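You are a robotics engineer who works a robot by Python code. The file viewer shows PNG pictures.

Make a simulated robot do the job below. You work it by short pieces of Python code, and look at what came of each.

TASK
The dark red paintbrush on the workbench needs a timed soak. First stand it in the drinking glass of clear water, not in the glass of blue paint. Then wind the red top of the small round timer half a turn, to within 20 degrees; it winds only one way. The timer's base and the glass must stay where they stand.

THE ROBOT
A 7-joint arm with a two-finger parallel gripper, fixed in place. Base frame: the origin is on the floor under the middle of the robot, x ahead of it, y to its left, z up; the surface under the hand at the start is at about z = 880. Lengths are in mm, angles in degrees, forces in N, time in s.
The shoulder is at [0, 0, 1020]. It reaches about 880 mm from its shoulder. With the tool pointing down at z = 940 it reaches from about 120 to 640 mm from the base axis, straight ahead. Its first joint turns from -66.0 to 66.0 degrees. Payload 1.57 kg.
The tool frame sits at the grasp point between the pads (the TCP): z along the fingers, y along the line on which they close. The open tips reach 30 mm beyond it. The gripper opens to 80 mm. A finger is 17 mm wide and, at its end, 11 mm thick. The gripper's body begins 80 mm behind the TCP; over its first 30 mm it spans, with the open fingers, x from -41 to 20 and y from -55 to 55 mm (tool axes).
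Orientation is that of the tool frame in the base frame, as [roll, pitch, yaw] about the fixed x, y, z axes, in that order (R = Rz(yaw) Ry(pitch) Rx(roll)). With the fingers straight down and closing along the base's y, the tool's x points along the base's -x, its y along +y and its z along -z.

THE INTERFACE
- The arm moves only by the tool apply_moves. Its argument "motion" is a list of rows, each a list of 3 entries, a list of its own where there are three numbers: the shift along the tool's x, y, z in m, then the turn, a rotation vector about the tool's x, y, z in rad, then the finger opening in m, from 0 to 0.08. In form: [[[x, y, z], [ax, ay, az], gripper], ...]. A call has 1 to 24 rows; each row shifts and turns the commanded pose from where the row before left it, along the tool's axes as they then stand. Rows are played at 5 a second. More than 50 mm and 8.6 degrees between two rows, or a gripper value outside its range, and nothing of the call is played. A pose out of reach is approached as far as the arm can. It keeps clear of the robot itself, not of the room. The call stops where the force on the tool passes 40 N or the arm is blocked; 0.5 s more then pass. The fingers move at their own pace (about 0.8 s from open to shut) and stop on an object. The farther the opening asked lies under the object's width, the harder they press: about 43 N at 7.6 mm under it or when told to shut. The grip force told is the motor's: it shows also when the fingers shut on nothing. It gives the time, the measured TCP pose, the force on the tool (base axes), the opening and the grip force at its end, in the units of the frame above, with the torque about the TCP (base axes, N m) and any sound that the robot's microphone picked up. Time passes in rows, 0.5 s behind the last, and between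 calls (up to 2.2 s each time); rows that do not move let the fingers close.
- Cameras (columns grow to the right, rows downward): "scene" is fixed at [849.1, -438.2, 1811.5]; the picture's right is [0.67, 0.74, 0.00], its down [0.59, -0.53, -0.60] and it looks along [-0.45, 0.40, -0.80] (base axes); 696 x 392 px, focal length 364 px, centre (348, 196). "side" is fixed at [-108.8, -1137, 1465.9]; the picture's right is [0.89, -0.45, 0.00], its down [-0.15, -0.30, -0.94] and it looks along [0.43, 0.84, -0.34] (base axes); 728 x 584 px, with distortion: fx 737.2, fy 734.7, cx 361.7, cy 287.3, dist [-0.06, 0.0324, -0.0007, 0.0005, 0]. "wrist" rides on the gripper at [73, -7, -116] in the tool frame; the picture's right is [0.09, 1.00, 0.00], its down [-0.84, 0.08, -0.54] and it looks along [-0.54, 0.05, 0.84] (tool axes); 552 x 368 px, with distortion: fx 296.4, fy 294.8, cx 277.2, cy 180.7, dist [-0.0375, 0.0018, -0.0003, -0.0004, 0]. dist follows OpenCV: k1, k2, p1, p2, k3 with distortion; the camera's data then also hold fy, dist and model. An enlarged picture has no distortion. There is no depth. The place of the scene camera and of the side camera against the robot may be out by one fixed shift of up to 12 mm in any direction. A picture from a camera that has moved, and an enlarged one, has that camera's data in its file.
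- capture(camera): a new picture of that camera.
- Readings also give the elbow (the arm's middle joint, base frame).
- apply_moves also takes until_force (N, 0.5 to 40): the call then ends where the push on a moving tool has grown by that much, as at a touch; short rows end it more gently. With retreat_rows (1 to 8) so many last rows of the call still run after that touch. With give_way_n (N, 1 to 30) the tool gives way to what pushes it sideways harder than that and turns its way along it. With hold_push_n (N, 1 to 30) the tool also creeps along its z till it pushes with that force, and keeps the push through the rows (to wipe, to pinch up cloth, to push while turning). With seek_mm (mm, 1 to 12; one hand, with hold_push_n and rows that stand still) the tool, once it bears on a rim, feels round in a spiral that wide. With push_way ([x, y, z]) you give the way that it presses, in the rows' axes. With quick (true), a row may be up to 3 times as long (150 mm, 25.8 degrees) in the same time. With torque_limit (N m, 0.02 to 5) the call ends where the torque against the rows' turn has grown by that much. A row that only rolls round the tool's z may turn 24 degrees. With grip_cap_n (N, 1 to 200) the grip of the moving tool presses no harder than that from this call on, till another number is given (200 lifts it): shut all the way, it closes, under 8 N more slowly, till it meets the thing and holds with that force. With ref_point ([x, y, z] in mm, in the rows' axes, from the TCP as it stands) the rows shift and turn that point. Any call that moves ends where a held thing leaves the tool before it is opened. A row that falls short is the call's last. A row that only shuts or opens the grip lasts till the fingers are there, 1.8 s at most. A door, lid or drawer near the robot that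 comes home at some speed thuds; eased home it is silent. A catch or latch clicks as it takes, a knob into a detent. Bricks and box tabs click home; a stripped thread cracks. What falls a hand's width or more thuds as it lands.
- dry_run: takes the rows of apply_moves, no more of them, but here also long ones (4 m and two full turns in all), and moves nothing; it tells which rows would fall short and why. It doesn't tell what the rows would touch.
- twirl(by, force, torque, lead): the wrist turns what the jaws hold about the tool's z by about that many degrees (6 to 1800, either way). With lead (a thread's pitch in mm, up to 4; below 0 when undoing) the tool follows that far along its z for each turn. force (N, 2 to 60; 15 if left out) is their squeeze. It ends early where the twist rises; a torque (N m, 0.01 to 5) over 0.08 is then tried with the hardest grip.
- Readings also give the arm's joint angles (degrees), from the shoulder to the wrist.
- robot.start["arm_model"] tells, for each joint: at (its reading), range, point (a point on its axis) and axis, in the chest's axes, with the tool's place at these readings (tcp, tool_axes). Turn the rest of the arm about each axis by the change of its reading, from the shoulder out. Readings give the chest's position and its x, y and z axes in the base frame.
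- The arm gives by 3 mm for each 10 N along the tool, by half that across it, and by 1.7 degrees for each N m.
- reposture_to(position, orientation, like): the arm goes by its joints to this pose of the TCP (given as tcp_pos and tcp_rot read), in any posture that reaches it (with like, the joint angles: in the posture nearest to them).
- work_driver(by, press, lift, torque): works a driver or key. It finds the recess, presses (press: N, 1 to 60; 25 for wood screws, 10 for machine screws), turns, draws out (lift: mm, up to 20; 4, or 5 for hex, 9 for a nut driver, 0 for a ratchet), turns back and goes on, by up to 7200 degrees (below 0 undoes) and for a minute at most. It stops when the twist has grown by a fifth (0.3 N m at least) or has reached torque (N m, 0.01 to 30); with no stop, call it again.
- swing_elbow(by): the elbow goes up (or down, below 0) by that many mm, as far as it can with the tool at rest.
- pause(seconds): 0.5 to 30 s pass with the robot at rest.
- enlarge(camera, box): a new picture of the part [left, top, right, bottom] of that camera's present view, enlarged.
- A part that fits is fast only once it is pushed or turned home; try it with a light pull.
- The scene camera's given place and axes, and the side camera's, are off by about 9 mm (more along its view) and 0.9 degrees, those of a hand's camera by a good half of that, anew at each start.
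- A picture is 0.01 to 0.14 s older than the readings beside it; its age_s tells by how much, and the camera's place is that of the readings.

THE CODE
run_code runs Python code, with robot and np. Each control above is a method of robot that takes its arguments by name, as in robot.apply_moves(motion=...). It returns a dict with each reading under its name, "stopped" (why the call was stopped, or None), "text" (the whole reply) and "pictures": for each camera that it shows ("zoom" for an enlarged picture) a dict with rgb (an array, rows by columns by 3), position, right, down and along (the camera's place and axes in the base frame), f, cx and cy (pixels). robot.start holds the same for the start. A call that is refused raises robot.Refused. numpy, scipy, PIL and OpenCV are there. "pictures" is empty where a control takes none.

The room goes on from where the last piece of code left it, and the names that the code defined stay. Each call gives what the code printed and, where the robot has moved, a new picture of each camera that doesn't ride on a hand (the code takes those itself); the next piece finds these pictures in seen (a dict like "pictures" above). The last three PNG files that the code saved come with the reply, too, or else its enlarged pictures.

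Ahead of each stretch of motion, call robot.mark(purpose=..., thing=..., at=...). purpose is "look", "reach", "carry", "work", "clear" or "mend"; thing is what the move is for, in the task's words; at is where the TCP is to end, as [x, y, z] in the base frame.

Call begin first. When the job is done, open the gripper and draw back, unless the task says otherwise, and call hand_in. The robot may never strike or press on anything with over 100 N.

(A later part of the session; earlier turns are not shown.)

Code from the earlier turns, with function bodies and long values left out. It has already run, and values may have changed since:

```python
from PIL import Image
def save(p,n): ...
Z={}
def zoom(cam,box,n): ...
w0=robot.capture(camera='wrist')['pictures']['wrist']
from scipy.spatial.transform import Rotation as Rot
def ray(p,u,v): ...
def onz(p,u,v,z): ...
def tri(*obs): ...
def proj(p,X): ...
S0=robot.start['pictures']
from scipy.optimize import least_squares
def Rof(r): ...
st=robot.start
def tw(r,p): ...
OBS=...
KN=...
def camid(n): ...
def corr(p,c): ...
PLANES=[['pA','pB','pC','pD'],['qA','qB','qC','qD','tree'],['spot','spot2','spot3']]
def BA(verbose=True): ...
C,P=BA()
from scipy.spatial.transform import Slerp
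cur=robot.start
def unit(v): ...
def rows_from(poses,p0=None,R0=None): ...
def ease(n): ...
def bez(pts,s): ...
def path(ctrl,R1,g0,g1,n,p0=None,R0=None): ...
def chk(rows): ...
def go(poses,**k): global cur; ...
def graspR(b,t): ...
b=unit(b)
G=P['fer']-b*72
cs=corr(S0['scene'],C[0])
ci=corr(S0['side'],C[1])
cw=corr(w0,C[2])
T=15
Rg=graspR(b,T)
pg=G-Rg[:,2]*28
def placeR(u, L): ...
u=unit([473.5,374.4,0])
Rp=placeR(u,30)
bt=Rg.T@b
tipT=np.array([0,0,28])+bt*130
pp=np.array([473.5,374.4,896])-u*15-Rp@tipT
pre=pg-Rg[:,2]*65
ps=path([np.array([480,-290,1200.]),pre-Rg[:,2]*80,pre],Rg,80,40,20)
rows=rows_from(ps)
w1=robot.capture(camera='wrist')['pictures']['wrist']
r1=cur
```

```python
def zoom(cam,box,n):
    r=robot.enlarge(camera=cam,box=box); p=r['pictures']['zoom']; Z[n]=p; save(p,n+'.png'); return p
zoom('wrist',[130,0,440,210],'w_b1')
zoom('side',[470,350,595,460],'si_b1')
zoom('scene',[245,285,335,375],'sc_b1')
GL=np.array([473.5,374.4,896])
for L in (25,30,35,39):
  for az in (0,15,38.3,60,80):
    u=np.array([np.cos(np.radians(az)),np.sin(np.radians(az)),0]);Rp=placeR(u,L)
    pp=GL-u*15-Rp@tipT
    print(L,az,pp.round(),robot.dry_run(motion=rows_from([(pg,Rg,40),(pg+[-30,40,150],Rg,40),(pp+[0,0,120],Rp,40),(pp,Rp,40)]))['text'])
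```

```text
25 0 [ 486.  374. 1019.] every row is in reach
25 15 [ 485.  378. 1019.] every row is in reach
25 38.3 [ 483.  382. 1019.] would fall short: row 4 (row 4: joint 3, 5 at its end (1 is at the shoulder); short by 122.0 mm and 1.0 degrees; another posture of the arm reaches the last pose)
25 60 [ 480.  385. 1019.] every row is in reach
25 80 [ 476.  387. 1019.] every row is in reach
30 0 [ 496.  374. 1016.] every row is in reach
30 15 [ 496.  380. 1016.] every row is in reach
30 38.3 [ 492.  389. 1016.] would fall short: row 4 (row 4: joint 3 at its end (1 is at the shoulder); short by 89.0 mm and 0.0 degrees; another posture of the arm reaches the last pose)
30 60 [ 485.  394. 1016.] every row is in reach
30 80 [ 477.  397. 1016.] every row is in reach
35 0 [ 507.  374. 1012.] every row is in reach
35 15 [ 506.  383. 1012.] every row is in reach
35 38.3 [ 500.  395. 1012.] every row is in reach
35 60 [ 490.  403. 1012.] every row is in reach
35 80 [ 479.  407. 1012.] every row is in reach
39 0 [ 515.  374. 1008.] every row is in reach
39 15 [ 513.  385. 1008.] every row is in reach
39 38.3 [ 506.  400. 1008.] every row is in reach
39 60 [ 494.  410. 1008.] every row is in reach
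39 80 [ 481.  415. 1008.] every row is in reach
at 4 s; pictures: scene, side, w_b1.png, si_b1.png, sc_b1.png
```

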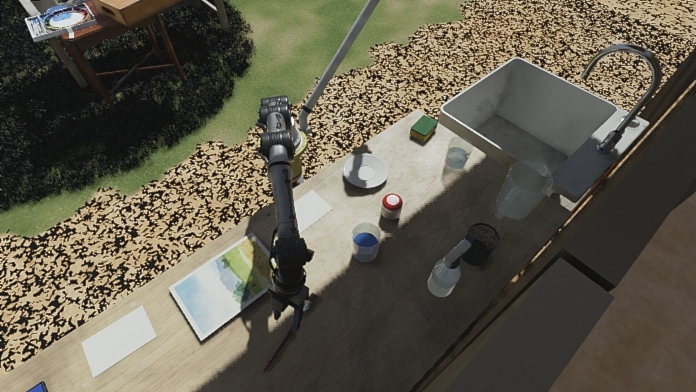

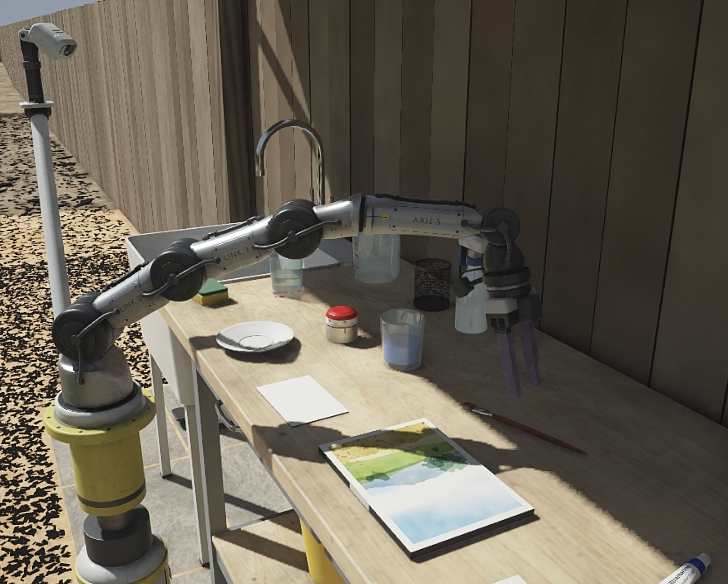

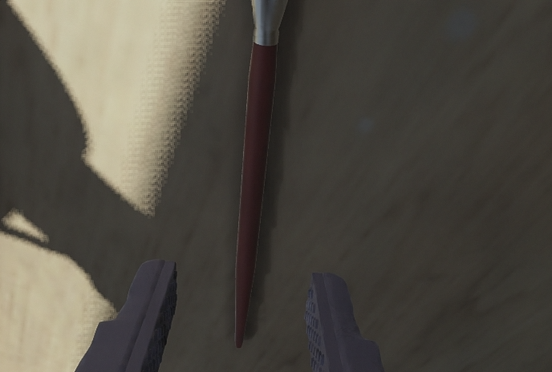

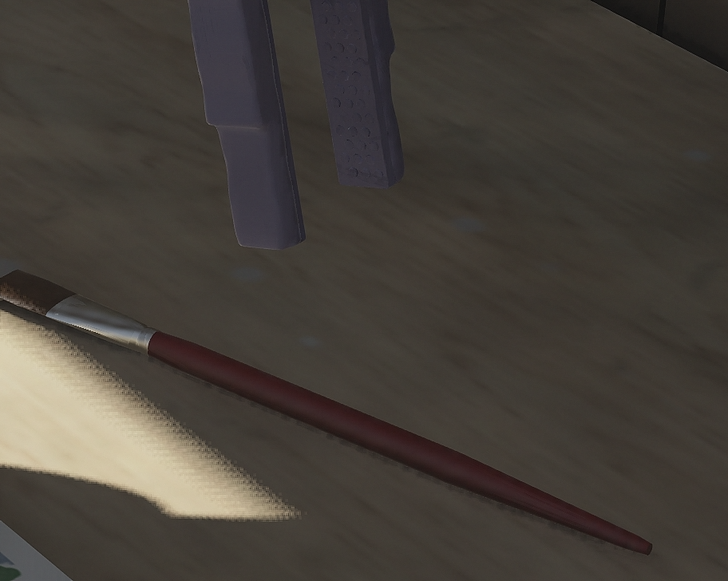

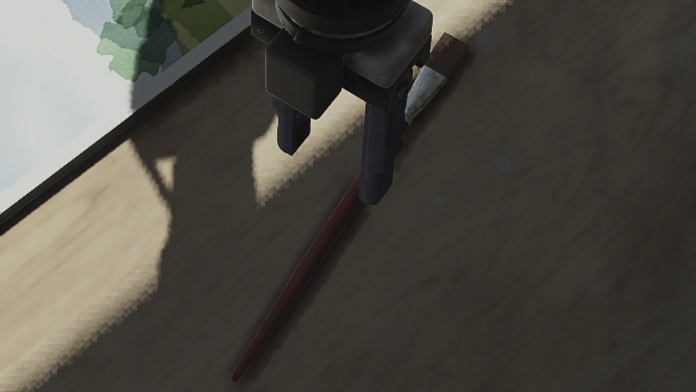

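```python
OBS['tail'].append(('w_b1',239,347));OBS['fer'].append(('w_b1',265.5,43))
OBS['qD'].append(('w_1',90.5,200));OBS['tree'].append(('w_1',15,13))
print(proj(corr(Z['si_b1'],C[1]),[tw(r1,[a,bb,30]) for bb in (20.5,-20.5) for a in (7.5,-7.5)]).round(1))
print(proj(corr(Z['sc_b1'],C[0]),[tw(r1,[a,bb,30]) for bb in (20.5,-20.5) for a in (7.5,-7.5)]).round(1))
print(proj(corr(Z['w_b1'],C[2]),[tw(r1,[a,bb,30]) for bb in (21,-21) for a in (7.5,-7.5)]).round(1))
KN+=[('si_b1',338,184,tw(r1,[7.5,21,30])),('si_b1',388,189,tw(r1,[-7.5,21,30])),('si_b1',305,240,tw(r1,[-7.5,-21,30]))]
C,P=BA()
for k in ('fer','tail','tip'): print(k,Rof(cur).T@(P[k]-cur['tcp_pos']))
```

```text
[[346.6 192.1]
 [391.5 196.1]
 [268.  239.8]
 [313.3 244.3]]
[[375.8 178.7]
 [359.3 200.6]
 [313.2 140.5]
 [296.2 161.6]]
[[312.4 269. ]
 [305.8 309.4]
 [179.3 257.6]
 [179.  299. ]]
cost 45.39986373229859 86 5.0877522555323935
[[-1.99 10.43 -6.57 -0.35 -0.25 -0.45]
 [ 2.44  7.3   5.21  0.19  0.29 -0.06]
 [ 6.4  -6.32 -3.33  0.33 -0.42 -0.05]]
pA [ 252.8 -208.2  882.8] [0.7 0.8 0.9]
pB [247.3 -59.4 882.8] [0.9 0.8 0.9]
pC [346.2 -55.6 882.7] [0.9 0.8 0.9]
pD [ 351.8 -204.7  882.9] [0.7 0.7 0.9]
qA [ 259.8 -550.   892.9] [0.9 1.  0.9]
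qB [ 256.6 -291.5  892.8] [0.7 0.9 0.9]
qC [ 438.7 -291.8  892.9] [0.7 0.8 0.9]
qD [ 439.2 -549.9  892.8] [0.7 0.8 0.8]
tree [ 403.1 -376.8  893.1] [0.6 0.7 0.8]
tail [ 595.7 -476.3  885.4] [0.6 0.8 0.9]
fer [ 544.  -323.7  886.6] [0.6 0.6 1. ]
rim [475.  376.6 967.8] [2.  2.6 2.4]
spot [439.3 352.9 880.5] [2.  2.2 1.6]
spot2 [451.2 345.9 880.5] [2.1 2.2 1.6]
spot3 [ 310.6 -215.7  880.6] [1.  1.  1.6]
mark [463.7  41.1 913.2] [1.1 0.8 1.2]
ttop [471.4  72.4 940. ] [1.9 2.5 2.7]
tip [ 525.3 -269.2  885. ] [1.5 1.7 2.4]
fer [66.53752444  0.12226572 76.0227419 ]
tail [-8.87087091e+01  3.69122163e-02  1.19083965e+02]
tip [ 1.22582488e+02 -4.10913663e-02  6.25114275e+01]
at 4 s; pictures: none, as the robot has not moved
```

```python
b=P['fer']-P['tail'];b[2]=0;b=unit(b)
G=P['fer']-b*74;G[2]=885.6
Rg=graspR(b,T);pg=G-Rg[:,2]*28;print(pg)
robot.mark(purpose='reach',thing='dark red paintbrush',at=pg.tolist())
go(path([pg],Rg,40,30,8),until_force=4)
zoom('side',[470,375,595,470],'si_b2');zoom('wrist',[190,90,350,210],'w_b2')
```

```text
[ 565.41923555 -386.95132048  912.64592314]
time_s: 7.8
tcp_pos: [566.6, -387.3, 912.2]
tcp_rot: [179.9, 14.8, 108.7]
wrist_force: [0.1, 0.1, -0.1]
moment: [0.02, 0.01, 0.01]
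gripper_width: 29.9
grasp_force: 0.1
joint angles: [31.4, 65.0, 3.3, 29.9, -9.9, 70.4, 42.3]
elbow: [298.6, -180.7, 1139.9]
joints allow a turn about the tool's z of: [130.0, -210.0]
chest position: [-0.7, -1.4, 1020.9]
chest axes: [[1.0, 0.0, 0.0], [0.0, 1.0, 0.0], [0.0, 0.0, 1.0]]
at 8 s; pictures: scene, side, si_b2.png, w_b2.png
```

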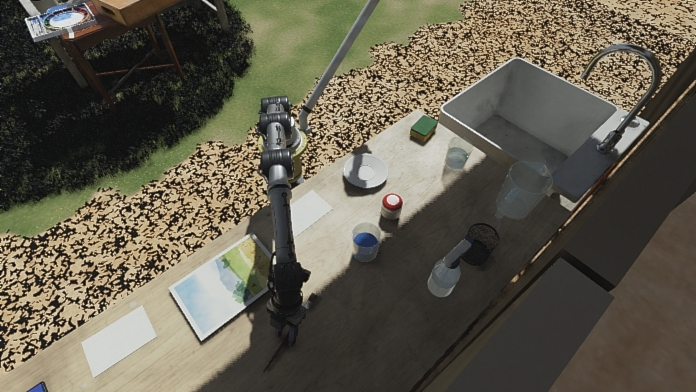

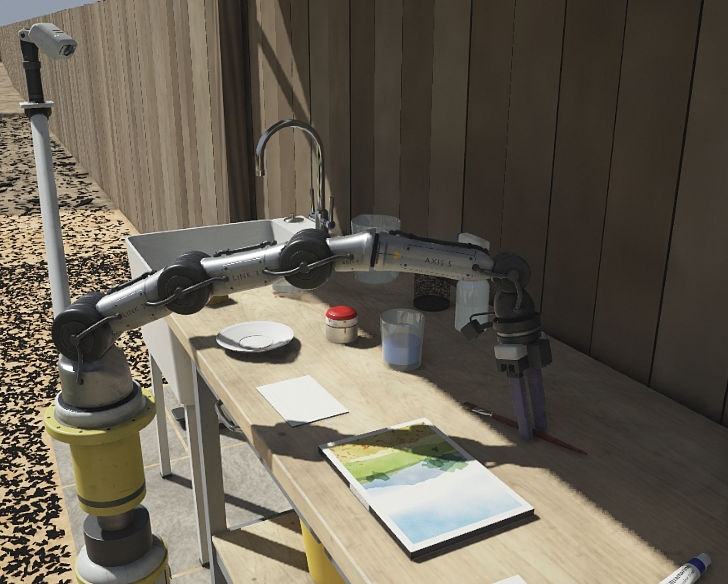

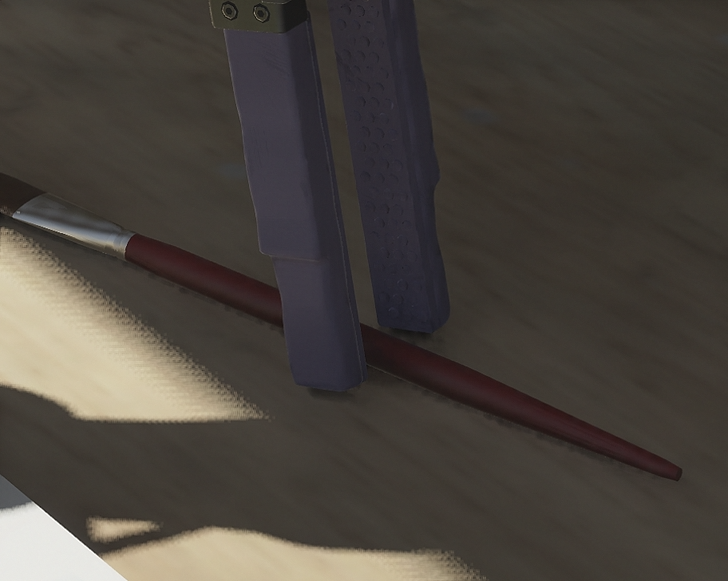

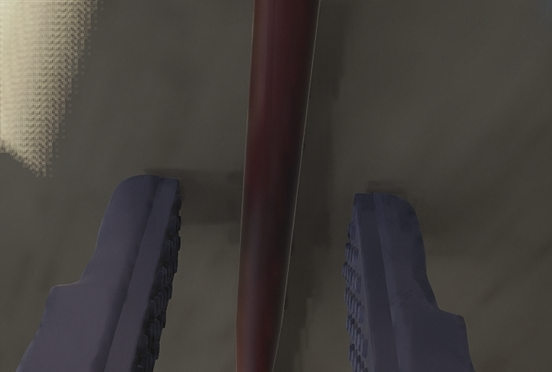

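```python
Rc=Rof(cur);d=(Rc.T@np.array([0,0,-.6])/1000).tolist()
cur=robot.apply_moves(motion=[[d,[0,0,0],0.02],[[0,0,0],[0,0,0],0.0]],grip_cap_n=25);print(cur['text'])
zoom('side',[470,375,595,470],'si_b3');zoom('wrist',[190,0,350,210],'w_b3')
rg=cur
AM=robot.start['arm_model']
def fk(q):
    Tm=np.eye(4);pts=[]
    for a,p,q0,qq in zip(AM['axis'],AM['point'],AM['at'],q):
        p=np.array(p);pts.append(Tm[:3,:3]@p+Tm[:3,3]+[0,0,1020])
        R=Rot.from_rotvec(unit(a)*np.radians(qq-q0)).as_matrix();M=np.eye(4);M[:3,:3]=R;M[:3,3]=p-R@p;Tm=Tm@M
    return Tm[:3,:3]@AM['tcp']+Tm[:3,3]+[0,0,1020],Tm[:3,:3]@np.array(AM['tool_axes']).T,np.array(pts)
lo,hi=np.array(AM['range']).T
def ik(p,R,q0):
    q0=np.array(q0,float)
    def r(q):
        a,B,_=fk(q);return np.r_[a-p,Rot.from_matrix(R.T@B).as_rotvec()*300,(q-q0)*.05]
    return least_squares(r,np.clip(q0,lo+.1,hi-.1),bounds=(lo,hi)).x
print(fk(cur['joint angles'])[0])
GL=np.array([475,376.6,894])
tipT=Rof(rg).T@(P['tip']-rg['tcp_pos']);tipT[1]=0;print(tipT)
for az in (10,20,60,70):
    u=np.array([np.cos(np.radians(az)),np.sin(np.radians(az)),0]);Rp=placeR(u,32)
    pp=GL-u*20-Rp@tipT
    pa=GL+[0,0,110]-Rp@tipT
    p1=np.array(cur['tcp_pos'])+[-12,15,100]
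    ps=path([p1],Rof(cur),0,0,4)+path([p1+[0,60,150],[600,0,1200],pa+[0,-40,60],pa],Rp,0,0,16,p0=p1)+path([pp],Rp,0,0,4,p0=pa,R0=Rp)
    q=cur['joint angles'];print(az,robot.dry_run(motion=rows_from(ps))['text'])
    for i,(p,R,g) in enumerate(ps):
        q=ik(p,R,q)
        if i%3==2: print('  ',q.round(),(p+R@tipT).round(),(p+R@[73,-7,-116]).round())
```

```text
time_s: 8.9
tcp_pos: [565.8, -386.5, 911.3]
tcp_rot: [179.9, 14.8, 108.8]
wrist_force: [-0.3, -0.4, -0.5]
moment: [-0.03, -0.01, 0.01]
gripper_width: 8.5
grasp_force: 28.4
joint angles: [31.4, 64.7, 3.6, 30.4, -9.9, 70.0, 42.3]
elbow: [296.3, -181.1, 1139.6]
joints allow a turn about the tool's z of: [130.0, -210.0]
chest position: [-0.7, -1.4, 1020.9]
chest axes: [[1.0, 0.0, 0.0], [0.0, 1.0, 0.0], [0.0, 0.0, 1.0]]
[ 565.67534509 -387.13413554  911.41641967]
[126.67640838   0.          -6.28213728]
10 every row is in reach
   [ 31.  60.  -0.  29. -10.  79.  41.] [ 516. -256.  969.] [ 517. -281. 1089.]
   [30. 53.  1. 35. -9. 76. 39.] [ 509. -244. 1005.] [ 506. -266. 1125.]
   [ 21.  28.   9.  59. -10.  57.  38.] [ 497. -149. 1065.] [ 477. -161. 1185.]
   [ -8.   7.  17.  78. -30.  40.  60.] [ 486.   71. 1088.] [ 439.   65. 1201.]
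   [-39.   8.  28.  73. -66.  40.  93.] [ 470.  289. 1058.] [ 398.  278. 1157.]
   [-48.  11.  38.  67. -91.  38. 109.] [ 471.  372. 1016.] [ 386.  352. 1102.]
   [ -49.    9.   44.   66. -101.   37.  117.] [472. 376. 987.] [ 385.  354. 1070.]
   [ -50.   10.   57.   65. -114.   42.  134.] [455. 373. 894.] [369. 351. 977.]
20 every row is in reach
   [ 31.  60.  -0.  29. -10.  79.  41.] [ 516. -256.  969.] [ 517. -281. 1089.]
   [30. 53.  1. 35. -9. 76. 39.] [ 508. -244. 1005.] [ 505. -267. 1126.]
   [21. 27.  9. 60. -7. 56. 34.] [ 494. -151. 1066.] [ 473. -165. 1186.]
   [ -7.   6.  18.  79. -24.  36.  51.] [ 481.   69. 1088.] [ 433.   56. 1200.]
   [-37.   3.  33.  73. -65.  31.  89.] [ 466.  287. 1058.] [ 396.  265. 1156.]
   [-45.   3.  50.  61. -94.  27. 107.] [ 470.  372. 1015.] [ 390.  338. 1102.]
   [ -45.   -0.   60.   56. -106.   25.  116.] [472. 376. 987.] [ 391.  338. 1070.]
   [ -46.   -2.   78.   50. -121.   30.  133.] [456. 370. 894.] [375. 333. 977.]
60 every row is in reach
   [ 31.  60.  -0.  29. -10.  79.  41.] [ 516. -256.  969.] [ 517. -281. 1089.]
   [31. 53.  1. 36. -7. 75. 37.] [ 506. -245. 1007.] [ 502. -269. 1126.]
   [25. 27. 10. 60.  5. 56. 19.] [ 481. -157. 1070.] [ 459. -184. 1188.]
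   [ 3.  3. 19. 82. 22. 32. -4.] [ 461.   55. 1091.] [ 419.   14. 1198.]
   [-25.  -8.  48.  68.  53.  15. -44.] [ 451.  276. 1057.] [ 404.  213. 1151.]
   [-31.  -9.  77.  35.  75.  24. -79.] [ 467.  369. 1015.] [ 426.  291. 1100.]
   [-30.  -7.  85.  27.  81.  29. -89.] [473. 374. 987.] [ 435.  293. 1070.]
   [ -29.   -7.   95.   28.  102.   30. -113.] [465. 359. 894.] [426. 279. 977.]
70 every row is in reach
   [ 31.  60.  -0.  29. -10.  79.  41.] [ 516. -256.  969.] [ 517. -281. 1089.]
   [31. 53.  1. 36. -7. 75. 36.] [ 505. -245. 1007.] [ 501. -270. 1127.]
   [26. 27. 10. 60.  8. 56. 15.] [ 478. -159. 1072.] [ 456. -189. 1188.]
   [  5.   3.  20.  81.  33.  35. -16.] [ 456.   50. 1092.] [ 418.    2. 1198.]
   [-21.  -6.  46.  69.  69.  24. -63.] [ 448.  272. 1057.] [ 410.  201. 1150.]
   [-28.  -0.  61.  48.  85.  35. -94.] [ 466.  368. 1015.] [ 438.  284. 1100.]
   [ -27.    2.   65.   44.   89.   40. -103.] [474. 374. 987.] [ 450.  287. 1070.]
   [ -26.    2.   78.   41.  100.   42. -119.] [468. 358. 894.] [444. 272. 977.]
at 9 s; pictures: scene, side, si_b3.png, w_b3.png
```

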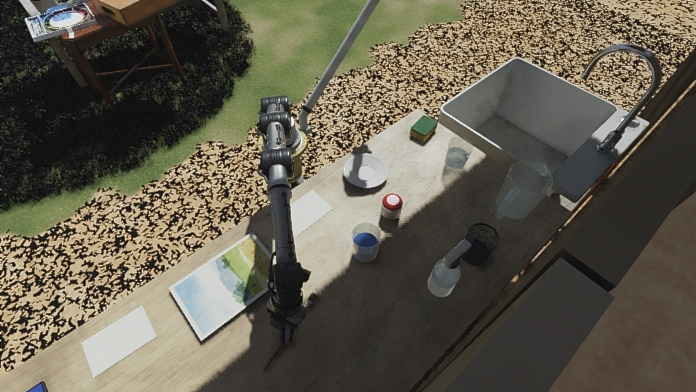

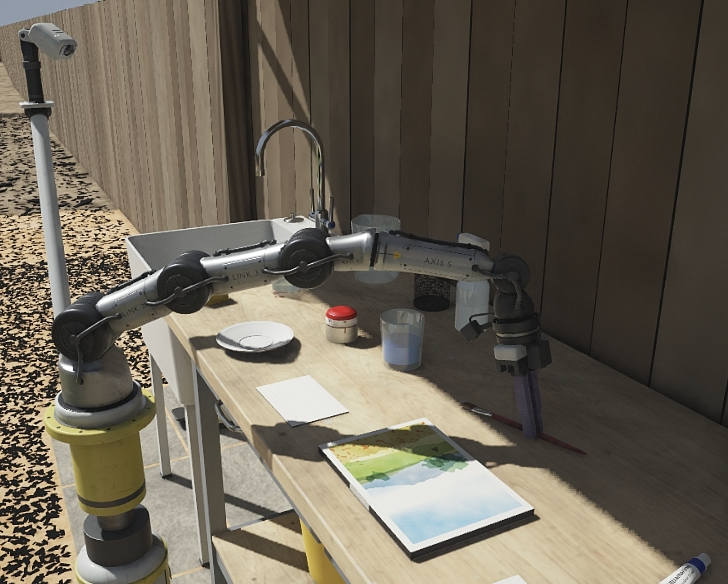

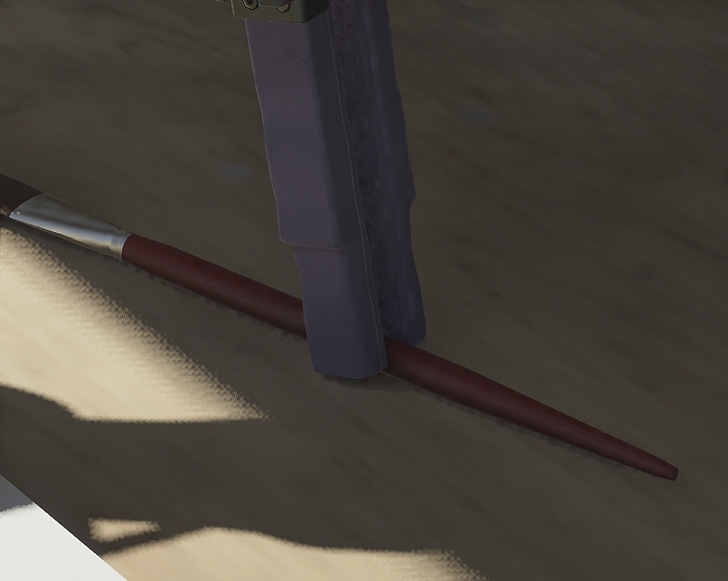

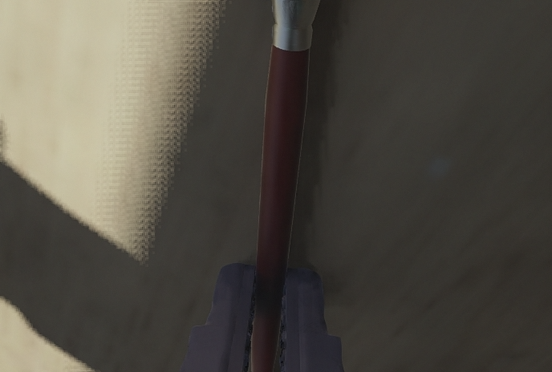

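```python
az=8;L=30
u=np.array([np.cos(np.radians(az)),np.sin(np.radians(az)),0]);Rp=placeR(u,L)
pp=GL-u*14-Rp@tipT
pa=GL+[0,0,105]+u*8-Rp@tipT
robot.mark(purpose='carry',thing='dark red paintbrush to the drinking glass of clear water',at=pp.tolist())
p1=np.array(cur['tcp_pos'])+[-14,16,90]
go(path([p1],Rof(cur),0,0,6))
zoom('side',[440,310,610,470],'si_b4');zoom('wrist',[190,0,350,210],'w_b4')
```

```text
time_s: 10.6
tcp_pos: [552.6, -371.7, 1002.6]
tcp_rot: [179.9, 14.9, 108.8]
wrist_force: [-1.0, -0.5, 0.2]
moment: [0.03, -0.02, 0.03]
gripper_width: 8.5
grasp_force: 28.2
joint angles: [30.9, 58.7, 0.3, 30.8, -9.6, 78.7, 41.3]
elbow: [284.5, -170.4, 1189.4]
joints allow a turn about the tool's z of: [130.0, -210.0]
chest position: [-0.7, -1.4, 1020.9]
chest axes: [[1.0, 0.0, 0.0], [0.0, 1.0, 0.0], [0.0, 0.0, 1.0]]
at 11 s; pictures: scene, side, si_b4.png, w_b4.png
```

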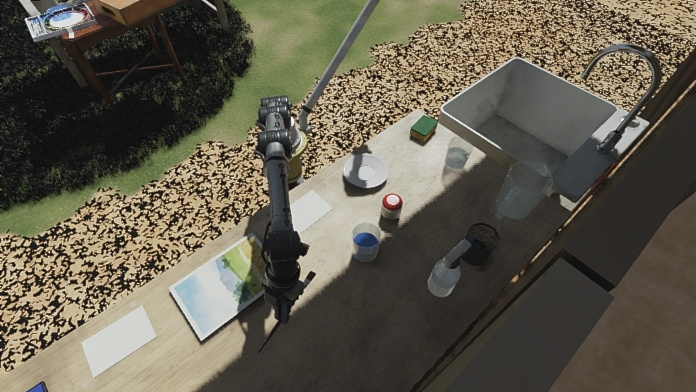

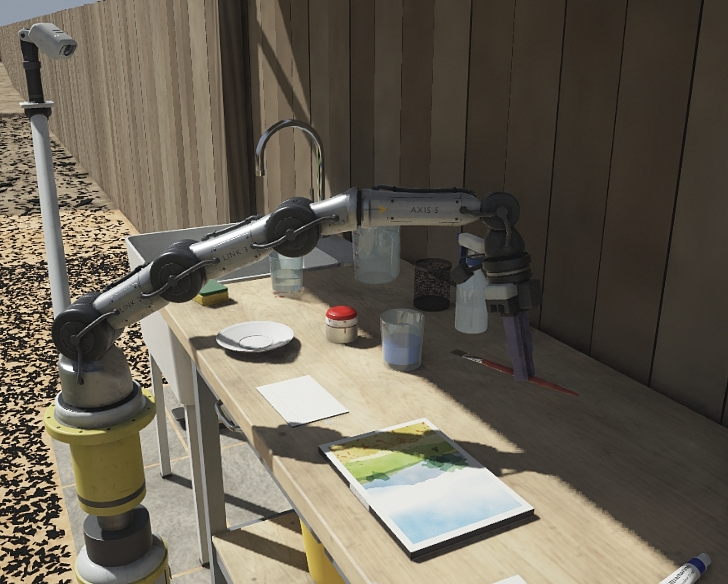

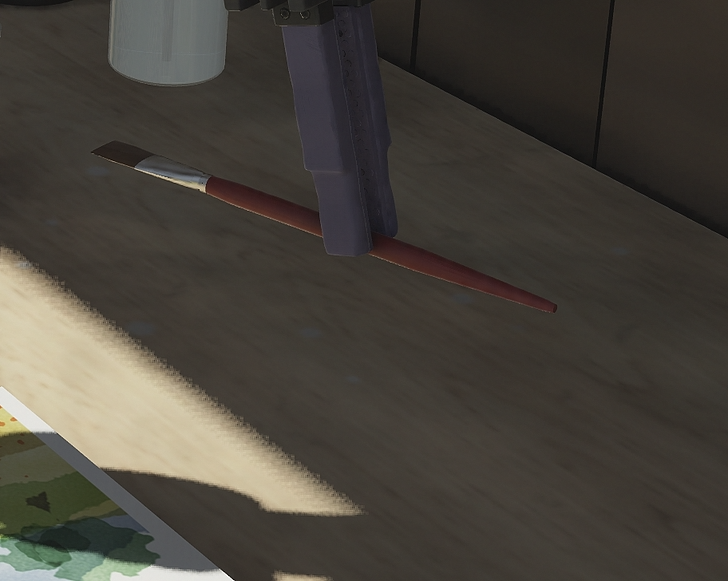

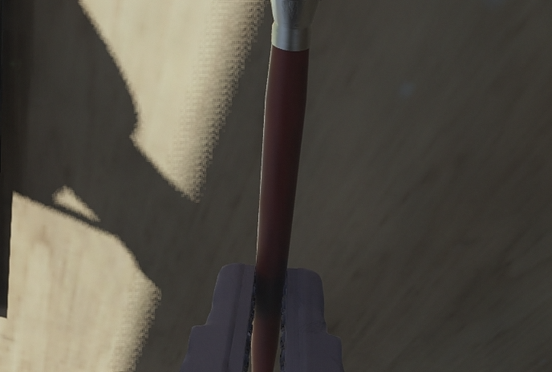

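```python
def trap(n,k=5):
    v=np.ones(n);r=np.sin((np.arange(k)+.5)/k*np.pi/2);v[:k]=r;v[-k:]=r[::-1];return np.cumsum(v)/v.sum()
def apath(ctrl,R1,g0,g1,n,k=5,p0=None,R0=None,rf=lambda s:s,gf=lambda s:s):
    p0=np.array(cur['tcp_pos'],float) if p0 is None else p0;R0=Rof(cur) if R0 is None else R0
    ss=np.linspace(0,1,400);pts=np.array([bez([p0]+list(ctrl),s) for s in ss]);l=np.r_[0,np.cumsum(np.linalg.norm(np.diff(pts,axis=0),axis=1))];l/=l[-1]
    sl=Slerp([0,1],Rot.from_matrix([R0,R1]))
    return [(bez([p0]+list(ctrl),np.interp(s,l,ss)),sl(float(np.clip(rf(s),0,1))).as_matrix(),g0+(g1-g0)*float(np.clip(gf(s),0,1))) for s in trap(n,k)]
p1=np.array(cur['tcp_pos'])
ps=apath([p1+[0,110,170],pa+[10,-220,70],pa],Rp,0,0,24)
rows=rows_from(ps+path([pp],Rp,0,0,4,p0=pa,R0=Rp));chk(rows[:24]);print(robot.dry_run(motion=rows[:24])['text'],robot.dry_run(motion=rows_from(ps[1::2]+[(pp,Rp,0)]))['text'])
tailT=Rof(rg).T@(P['tail']-rg['tcp_pos']);tailT[1]=0
for p,R,g in ps[1::2]: print(p.round(),(p+R@tipT).round(),(p+R@tailT).round())
```

```text
max step 39.30534185000116 4.721146526745331
every row is in reach every row is in reach
[ 553. -357. 1022.] [ 509. -242.  992.] [ 587. -446.  999.]
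[ 552. -311. 1064.] [ 500. -202. 1025.] [ 596. -397. 1047.]
[ 549. -242. 1101.] [ 489. -142. 1051.] [ 605. -323. 1094.]
[ 546. -168. 1126.] [ 480.  -79. 1065.] [ 612. -241. 1130.]
[ 543.  -91. 1143.] [ 473.  -15. 1071.] [ 616. -155. 1157.]
[ 540.  -13. 1153.] [ 468.   50. 1070.] [ 618.  -67. 1178.]
[ 536.   65. 1158.] [ 466.  114. 1065.] [ 618.   23. 1193.]
[ 533.  143. 1157.] [ 467.  179. 1055.] [ 615.  113. 1202.]
[ 529.  222. 1152.] [ 469.  243. 1042.] [ 609.  205. 1206.]
[ 525.  299. 1140.] [ 475.  307. 1025.] [ 601.  295. 1202.]
[ 522.  360. 1127.] [ 480.  358. 1007.] [ 594.  366. 1194.]
[ 521.  383. 1120.] [483. 378. 999.] [ 590.  393. 1189.]
at 11 s; pictures: scene, side
```

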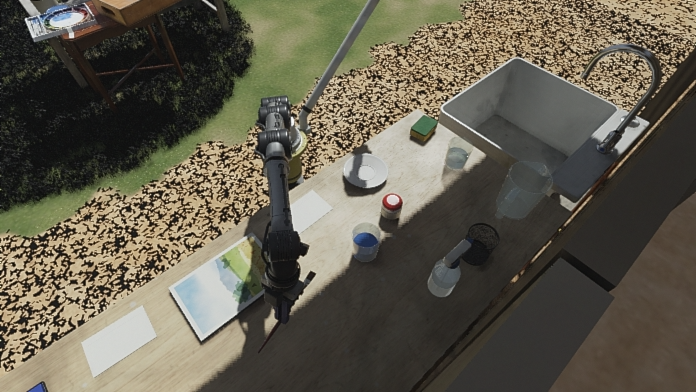

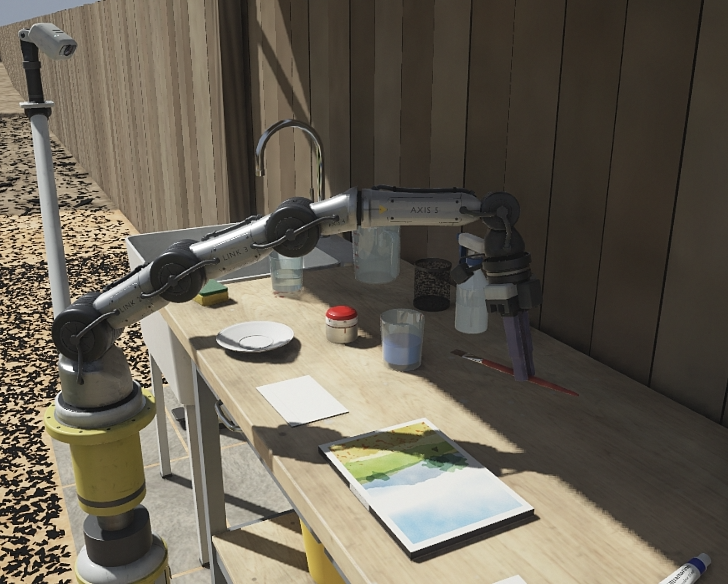

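```python
go(ps)
zoom('side',[235,160,355,305],'si_g1');zoom('scene',[430,85,520,180],'sc_g1')
w2=robot.capture(camera='wrist')['pictures']['wrist'];save(w2,'w2.png');r2=cur
for n in ('si_g1','sc_g1'): print(n,proj(corr(Z[n],C[camid(n)]),[tw(cur,tipT),tw(cur,tailT),P['rim']]).round(1))
```

```text
time_s: 15.9
tcp_pos: [519.3, 383.7, 1120.3]
tcp_rot: [179.0, 75.3, -172.6]
wrist_force: [-0.3, -0.1, -0.3]
moment: [-0.01, 0.0, -0.03]
gripper_width: 8.5
grasp_force: 28.0
joint angles: [-48.8, 9.9, 44.6, 63.3, -100.5, 39.7, 116.1]
elbow: [130.5, 150.3, 1287.3]
joints allow a turn about the tool's z of: [90.0, -300.0]
chest position: [-0.7, -1.4, 1020.9]
chest axes: [[1.0, 0.0, 0.0], [0.0, 1.0, 0.0], [0.0, 0.0, 1.0]]
si_g1 [[332.2 326.5]
 [486.5 -25.4]
 [324.9 381.8]]
sc_g1 [[308.4 221. ]
 [536.7  81.5]
 [289.7 247.2]]
at 16 s; pictures: scene, side, si_g1.png, sc_g1.png, w2.png
```

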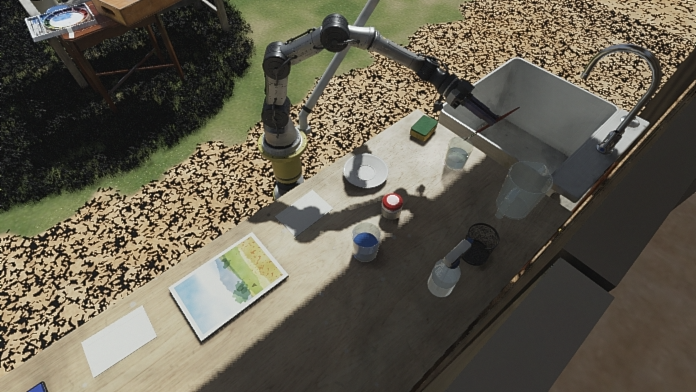

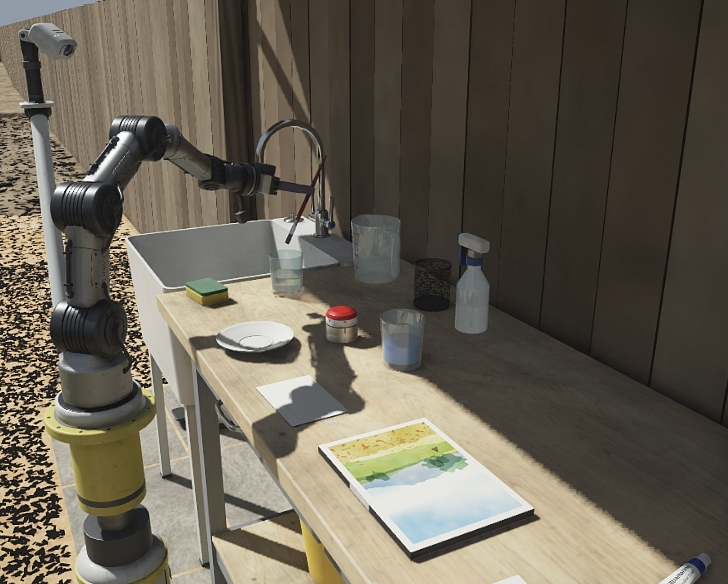

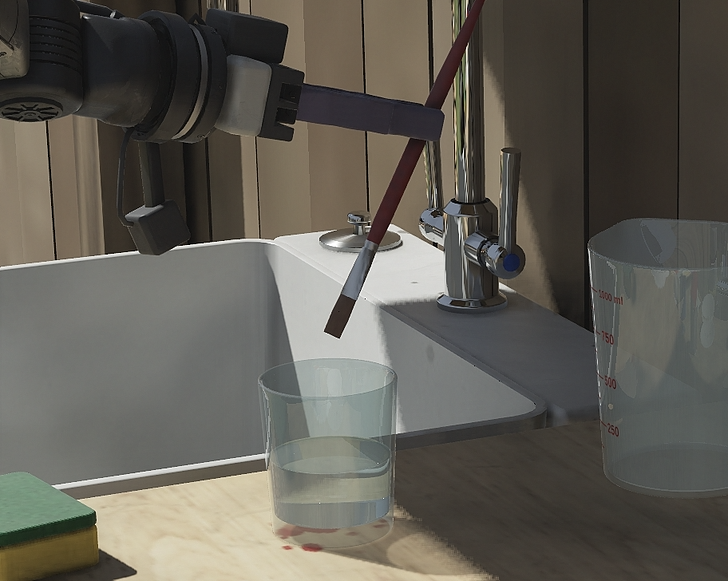

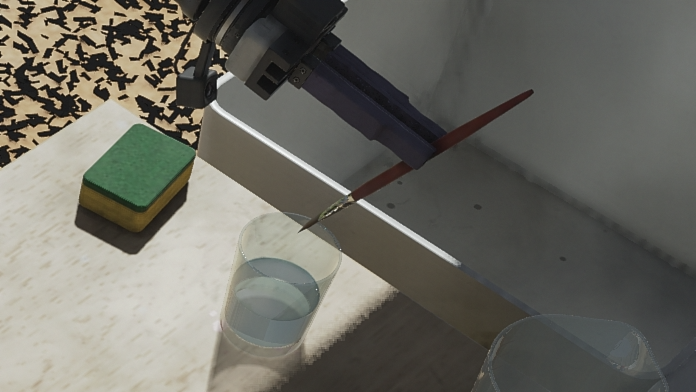

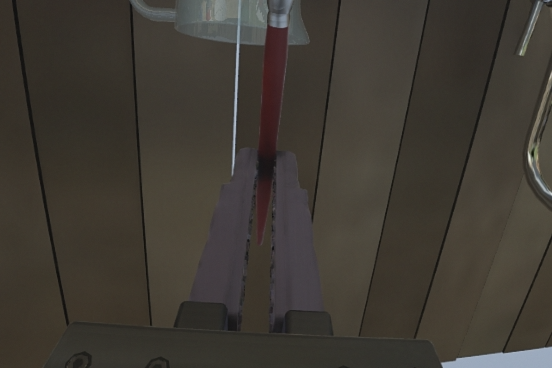

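```python
def cz(n): return corr(Z[n],C[camid(n)])
tip_o=tri((cz('si_g1'),332,335),(cz('sc_g1'),301,230));fer_o=tri((cz('si_g1'),372,242),(cz('sc_g1'),353,198))
rim_o=tri((cz('si_glass'),348,130),(cz('sc_glass'),355,118))
bot_o=tri((cz('si_glass'),357,421),(cz('sc_glass'),309,253))
wat_o=tri((cz('si_glass'),353,299),(cz('sc_glass'),328,197))
base_o=tri((cz('si_glass'),359,462),(cz('sc_glass'),304,268))
print(tip_o,tw(cur,tipT),fer_o,rim_o,bot_o,wat_o,base_o,sep='\n')
from PIL import ImageDraw
def circ(c,r): a=np.linspace(0,2*np.pi,40);return np.array(c)+r*np.stack([np.cos(a),np.sin(a),0*a],1)
for n in ('si_glass','sc_glass'):
    im=Image.fromarray(Z[n]['rgb']);d=ImageDraw.Draw(im)
    for z,r in ((rim_o[0][2],40),(rim_o[0][2]-77,33),(rim_o[0][2]-88,35.5)):
        for x,y in proj(cz(n),circ([*rim_o[0][:2],z],r)): d.ellipse([x-1,y-1,x+1,y+1],fill='red')
    im.save('ov_'+n+'.png')
```

```text
(array([480.1, 373.1, 994.8]), [1.6, 1.6])
[481.41172684 378.66861324 999.36389459]
(array([ 507.9,  377.5, 1045. ]), [1.6, 1.6])
(array([476.2, 374.6, 969.7]), [0.3, 0.3])
(array([476.7, 374. , 889.9]), [1.5, 1.5])
(array([476.4, 374.5, 923.7]), [0.8, 0.8])
(array([476.7, 374.8, 878.7]), [0.9, 0.9])
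at 16 s; pictures: ov_si_glass.png, ov_sc_glass.png
```

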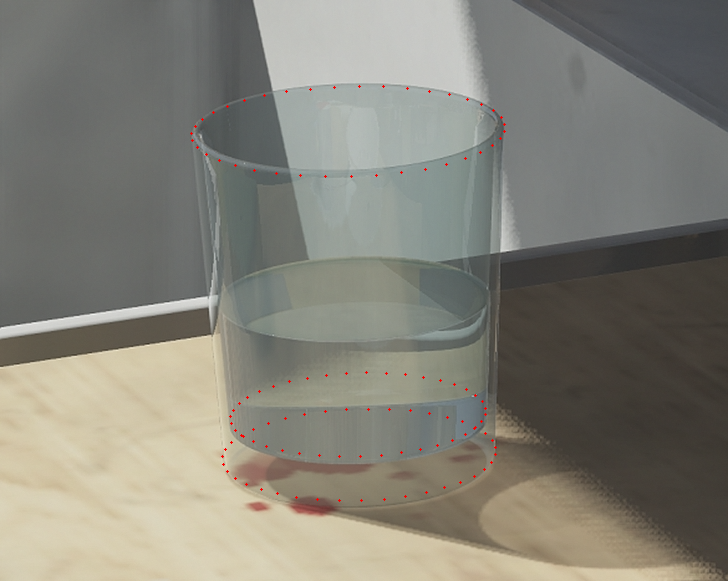

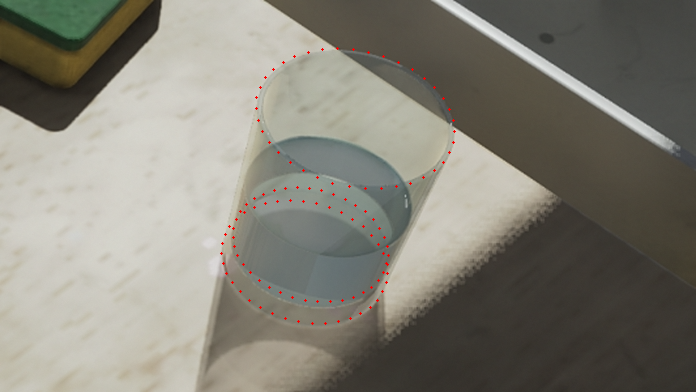

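```python
pp=np.array(cur['tcp_pos'])+[-18.9,-0.9,-102.5]
ps=apath([pp],Rof(cur),0,0,12,k=2)
print(robot.dry_run(motion=rows_from(ps))['text'])
robot.mark(purpose='carry',thing='dark red paintbrush into the drinking glass of clear water',at=pp.tolist())
go(ps,until_force=3)
zoom('side',[235,195,345,305],'si_g2');zoom('scene',[430,105,510,180],'sc_g2')
```

```text
every row is in reach
time_s: 20.5
tcp_pos: [501.7, 382.1, 1017.0]
tcp_rot: [179.0, 75.2, -172.7]
wrist_force: [-0.6, 0.2, 0.1]
moment: [-0.03, 0.0, -0.02]
gripper_width: 8.5
grasp_force: 27.6
joint angles: [-50.5, 11.6, 55.9, 64.3, -113.7, 45.2, 135.3]
elbow: [139.7, 170.0, 1245.8]
joints allow a turn about the tool's z of: [60.0, -320.0]
chest position: [-0.7, -1.4, 1020.9]
chest axes: [[1.0, 0.0, 0.0], [0.0, 1.0, 0.0], [0.0, 0.0, 1.0]]
at 20 s; pictures: scene, side, si_g2.png, sc_g2.png
```

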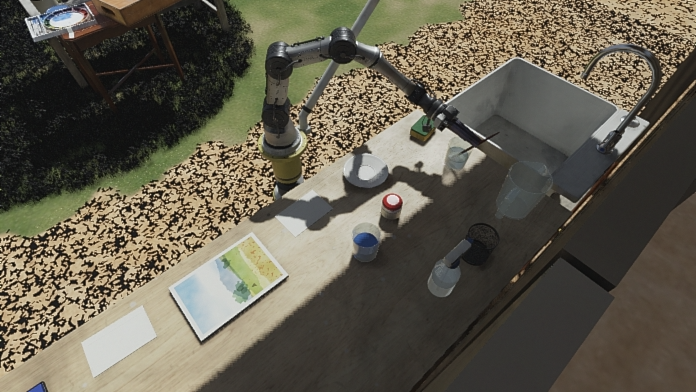

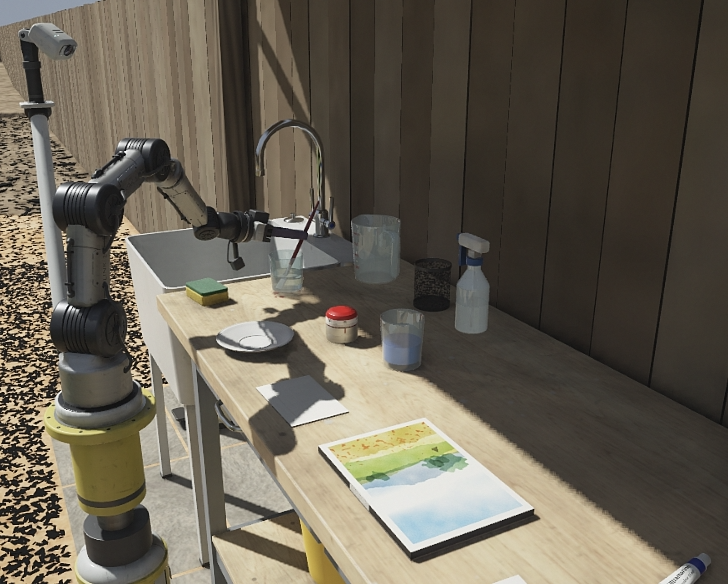

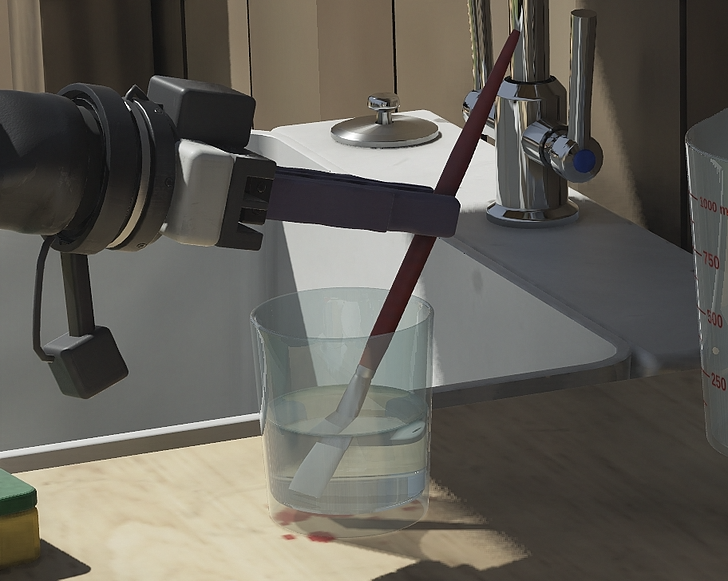

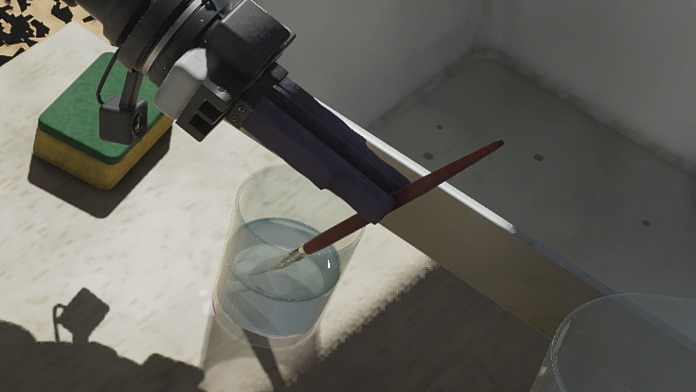

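```python
pback=np.array(cur['tcp_pos'])-Rof(cur)[:,2]*50+[0,0,30]
robot.mark(purpose='clear',thing='dark red paintbrush',at=pback.tolist())
z3=[0,0,0]
cur=robot.apply_moves(motion=[[z3,z3,.013],[z3,z3,.018],[z3,z3,.028],[z3,z3,.04]]);print(cur['text'])
zoom('side',[235,195,345,305],'si_g3');zoom('scene',[430,105,510,180],'sc_g3')
```

```text
time_s: 21.4
tcp_pos: [501.2, 380.3, 1017.3]
tcp_rot: [-179.9, 74.8, -171.6]
wrist_force: [0.3, 0.1, 0.5]
mean force: [-0.02, -0.02, -0.14]
moment: [-0.01, 0.0, 0.0]
gripper_width: 40.2
grasp_force: 0.0
joint angles: [-50.4, 11.7, 55.6, 64.4, -113.3, 45.0, 134.7]
elbow: [141.0, 169.9, 1247.2]
joints allow a turn about the tool's z of: [60.0, -320.0]
chest position: [-0.7, -1.4, 1020.9]
chest axes: [[1.0, 0.0, 0.0], [0.0, 1.0, 0.0], [0.0, 0.0, 1.0]]
at 21 s; pictures: scene, side, si_g3.png, sc_g3.png
```

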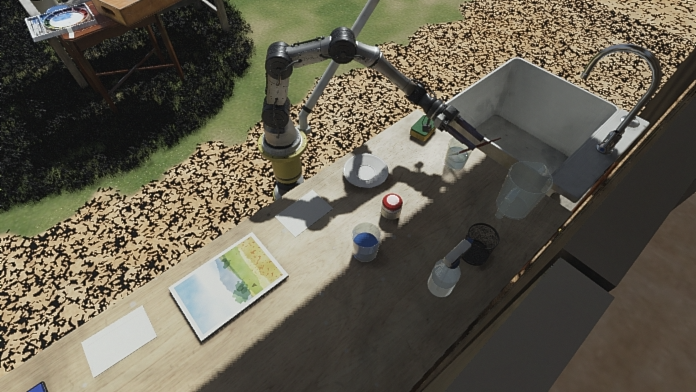

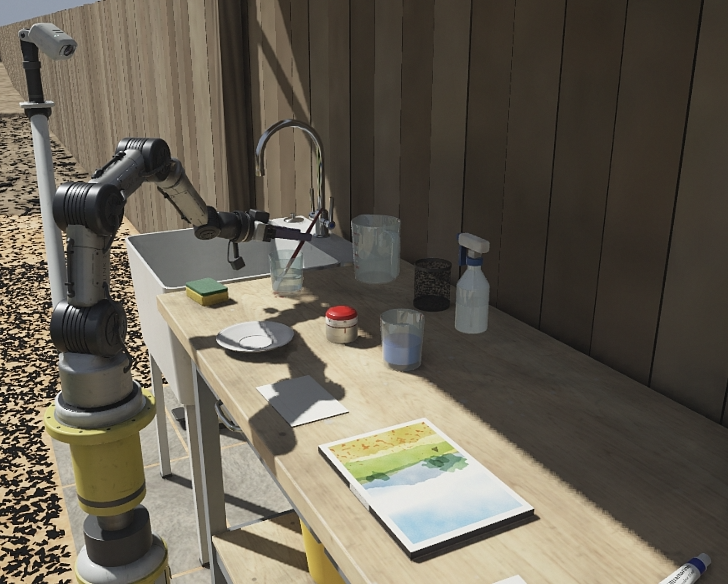

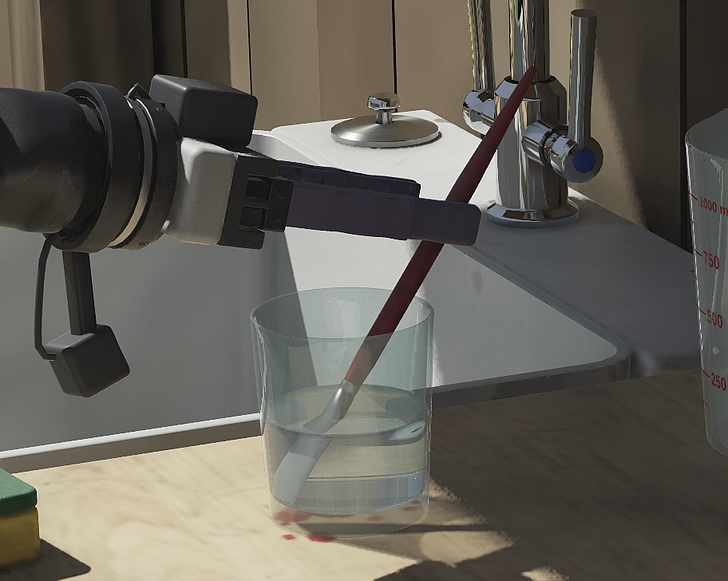

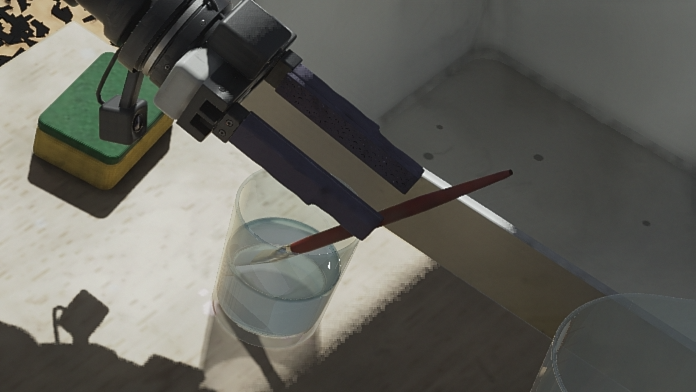

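```python
go(path([pback],Rof(cur),40,55,4))
TC=np.array([471.4,72.4])
for n in ('si_timer','sc_timer','w_timer'):
    im=Image.fromarray(Z[n]['rgb']);d=ImageDraw.Draw(im)
    for z,r in ((940,22),(930,31),(914,31),(884,31)):
        for x,y in proj(cz(n),circ([*TC,z],r)): d.ellipse([x-1,y-1,x+1,y+1],fill='lime')
    im.save('ov_'+n+'.png')
def downR(a):
    a=np.radians(a);x=np.array([np.cos(a),np.sin(a),0]);z=np.array([0,0,-1.]);return np.stack([x,np.cross(z,x),z],1)
Rt=downR(239);pt=np.array([*TC,1010])
p0=np.array(cur['tcp_pos'])
ps=apath([p0+[-20,-60,50],[465,90,1100],pt],Rt,55,80,18,k=4,rf=lambda s:s/.95)
rows=rows_from(ps);chk(rows)
print(robot.dry_run(motion=rows_from(ps+[(pt-[0,0,62],downR(239-60*i),80) for i in range(4)]))['text'])
for p,R,g in ps[1::2]: print(p.round(),(p+R@[0,0,30]).round(),(p+R@[73,-7,-116]).round())
```

```text
time_s: 22.8
tcp_pos: [450.7, 375.6, 1058.4]
tcp_rot: [179.8, 74.8, -172.3]
wrist_force: [0.1, 1.0, -0.4]
moment: [-0.03, -0.01, 0.03]
gripper_width: 56.3
grasp_force: 0.1
joint angles: [-55.2, 2.7, 54.9, 71.9, -106.8, 48.0, 130.1]
elbow: [105.1, 146.6, 1278.7]
joints allow a turn about the tool's z of: [60.0, -310.0]
chest position: [-0.7, -1.4, 1020.9]
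chest axes: [[1.0, 0.0, 0.0], [0.0, 1.0, 0.0], [0.0, 0.0, 1.0]]
max step 22.534689748072413 6.155603930164347
every row is in reach
[ 447.  362. 1067.] [ 475.  367. 1058.] [ 318.  330. 1036.]
[ 445.  323. 1081.] [ 470.  330. 1067.] [ 316.  278. 1072.]
[ 446.  279. 1088.] [ 468.  286. 1069.] [ 323.  220. 1104.]
[ 449.  234. 1089.] [ 467.  241. 1066.] [ 337.  166. 1129.]
[ 453.  189. 1084.] [ 467.  196. 1058.] [ 357.  116. 1149.]
[ 459.  146. 1074.] [ 468.  151. 1046.] [ 382.   71. 1159.]
[ 465.  106. 1055.] [ 469.  108. 1025.] [ 411.   33. 1158.]
[ 470.   78. 1026.] [470.  78. 996.] [ 438.   12. 1142.]
[ 471.   72. 1010.] [471.  72. 980.] [ 440.    6. 1126.]
at 23 s; pictures: scene, side, ov_si_timer.png, ov_sc_timer.png, ov_w_timer.png
```

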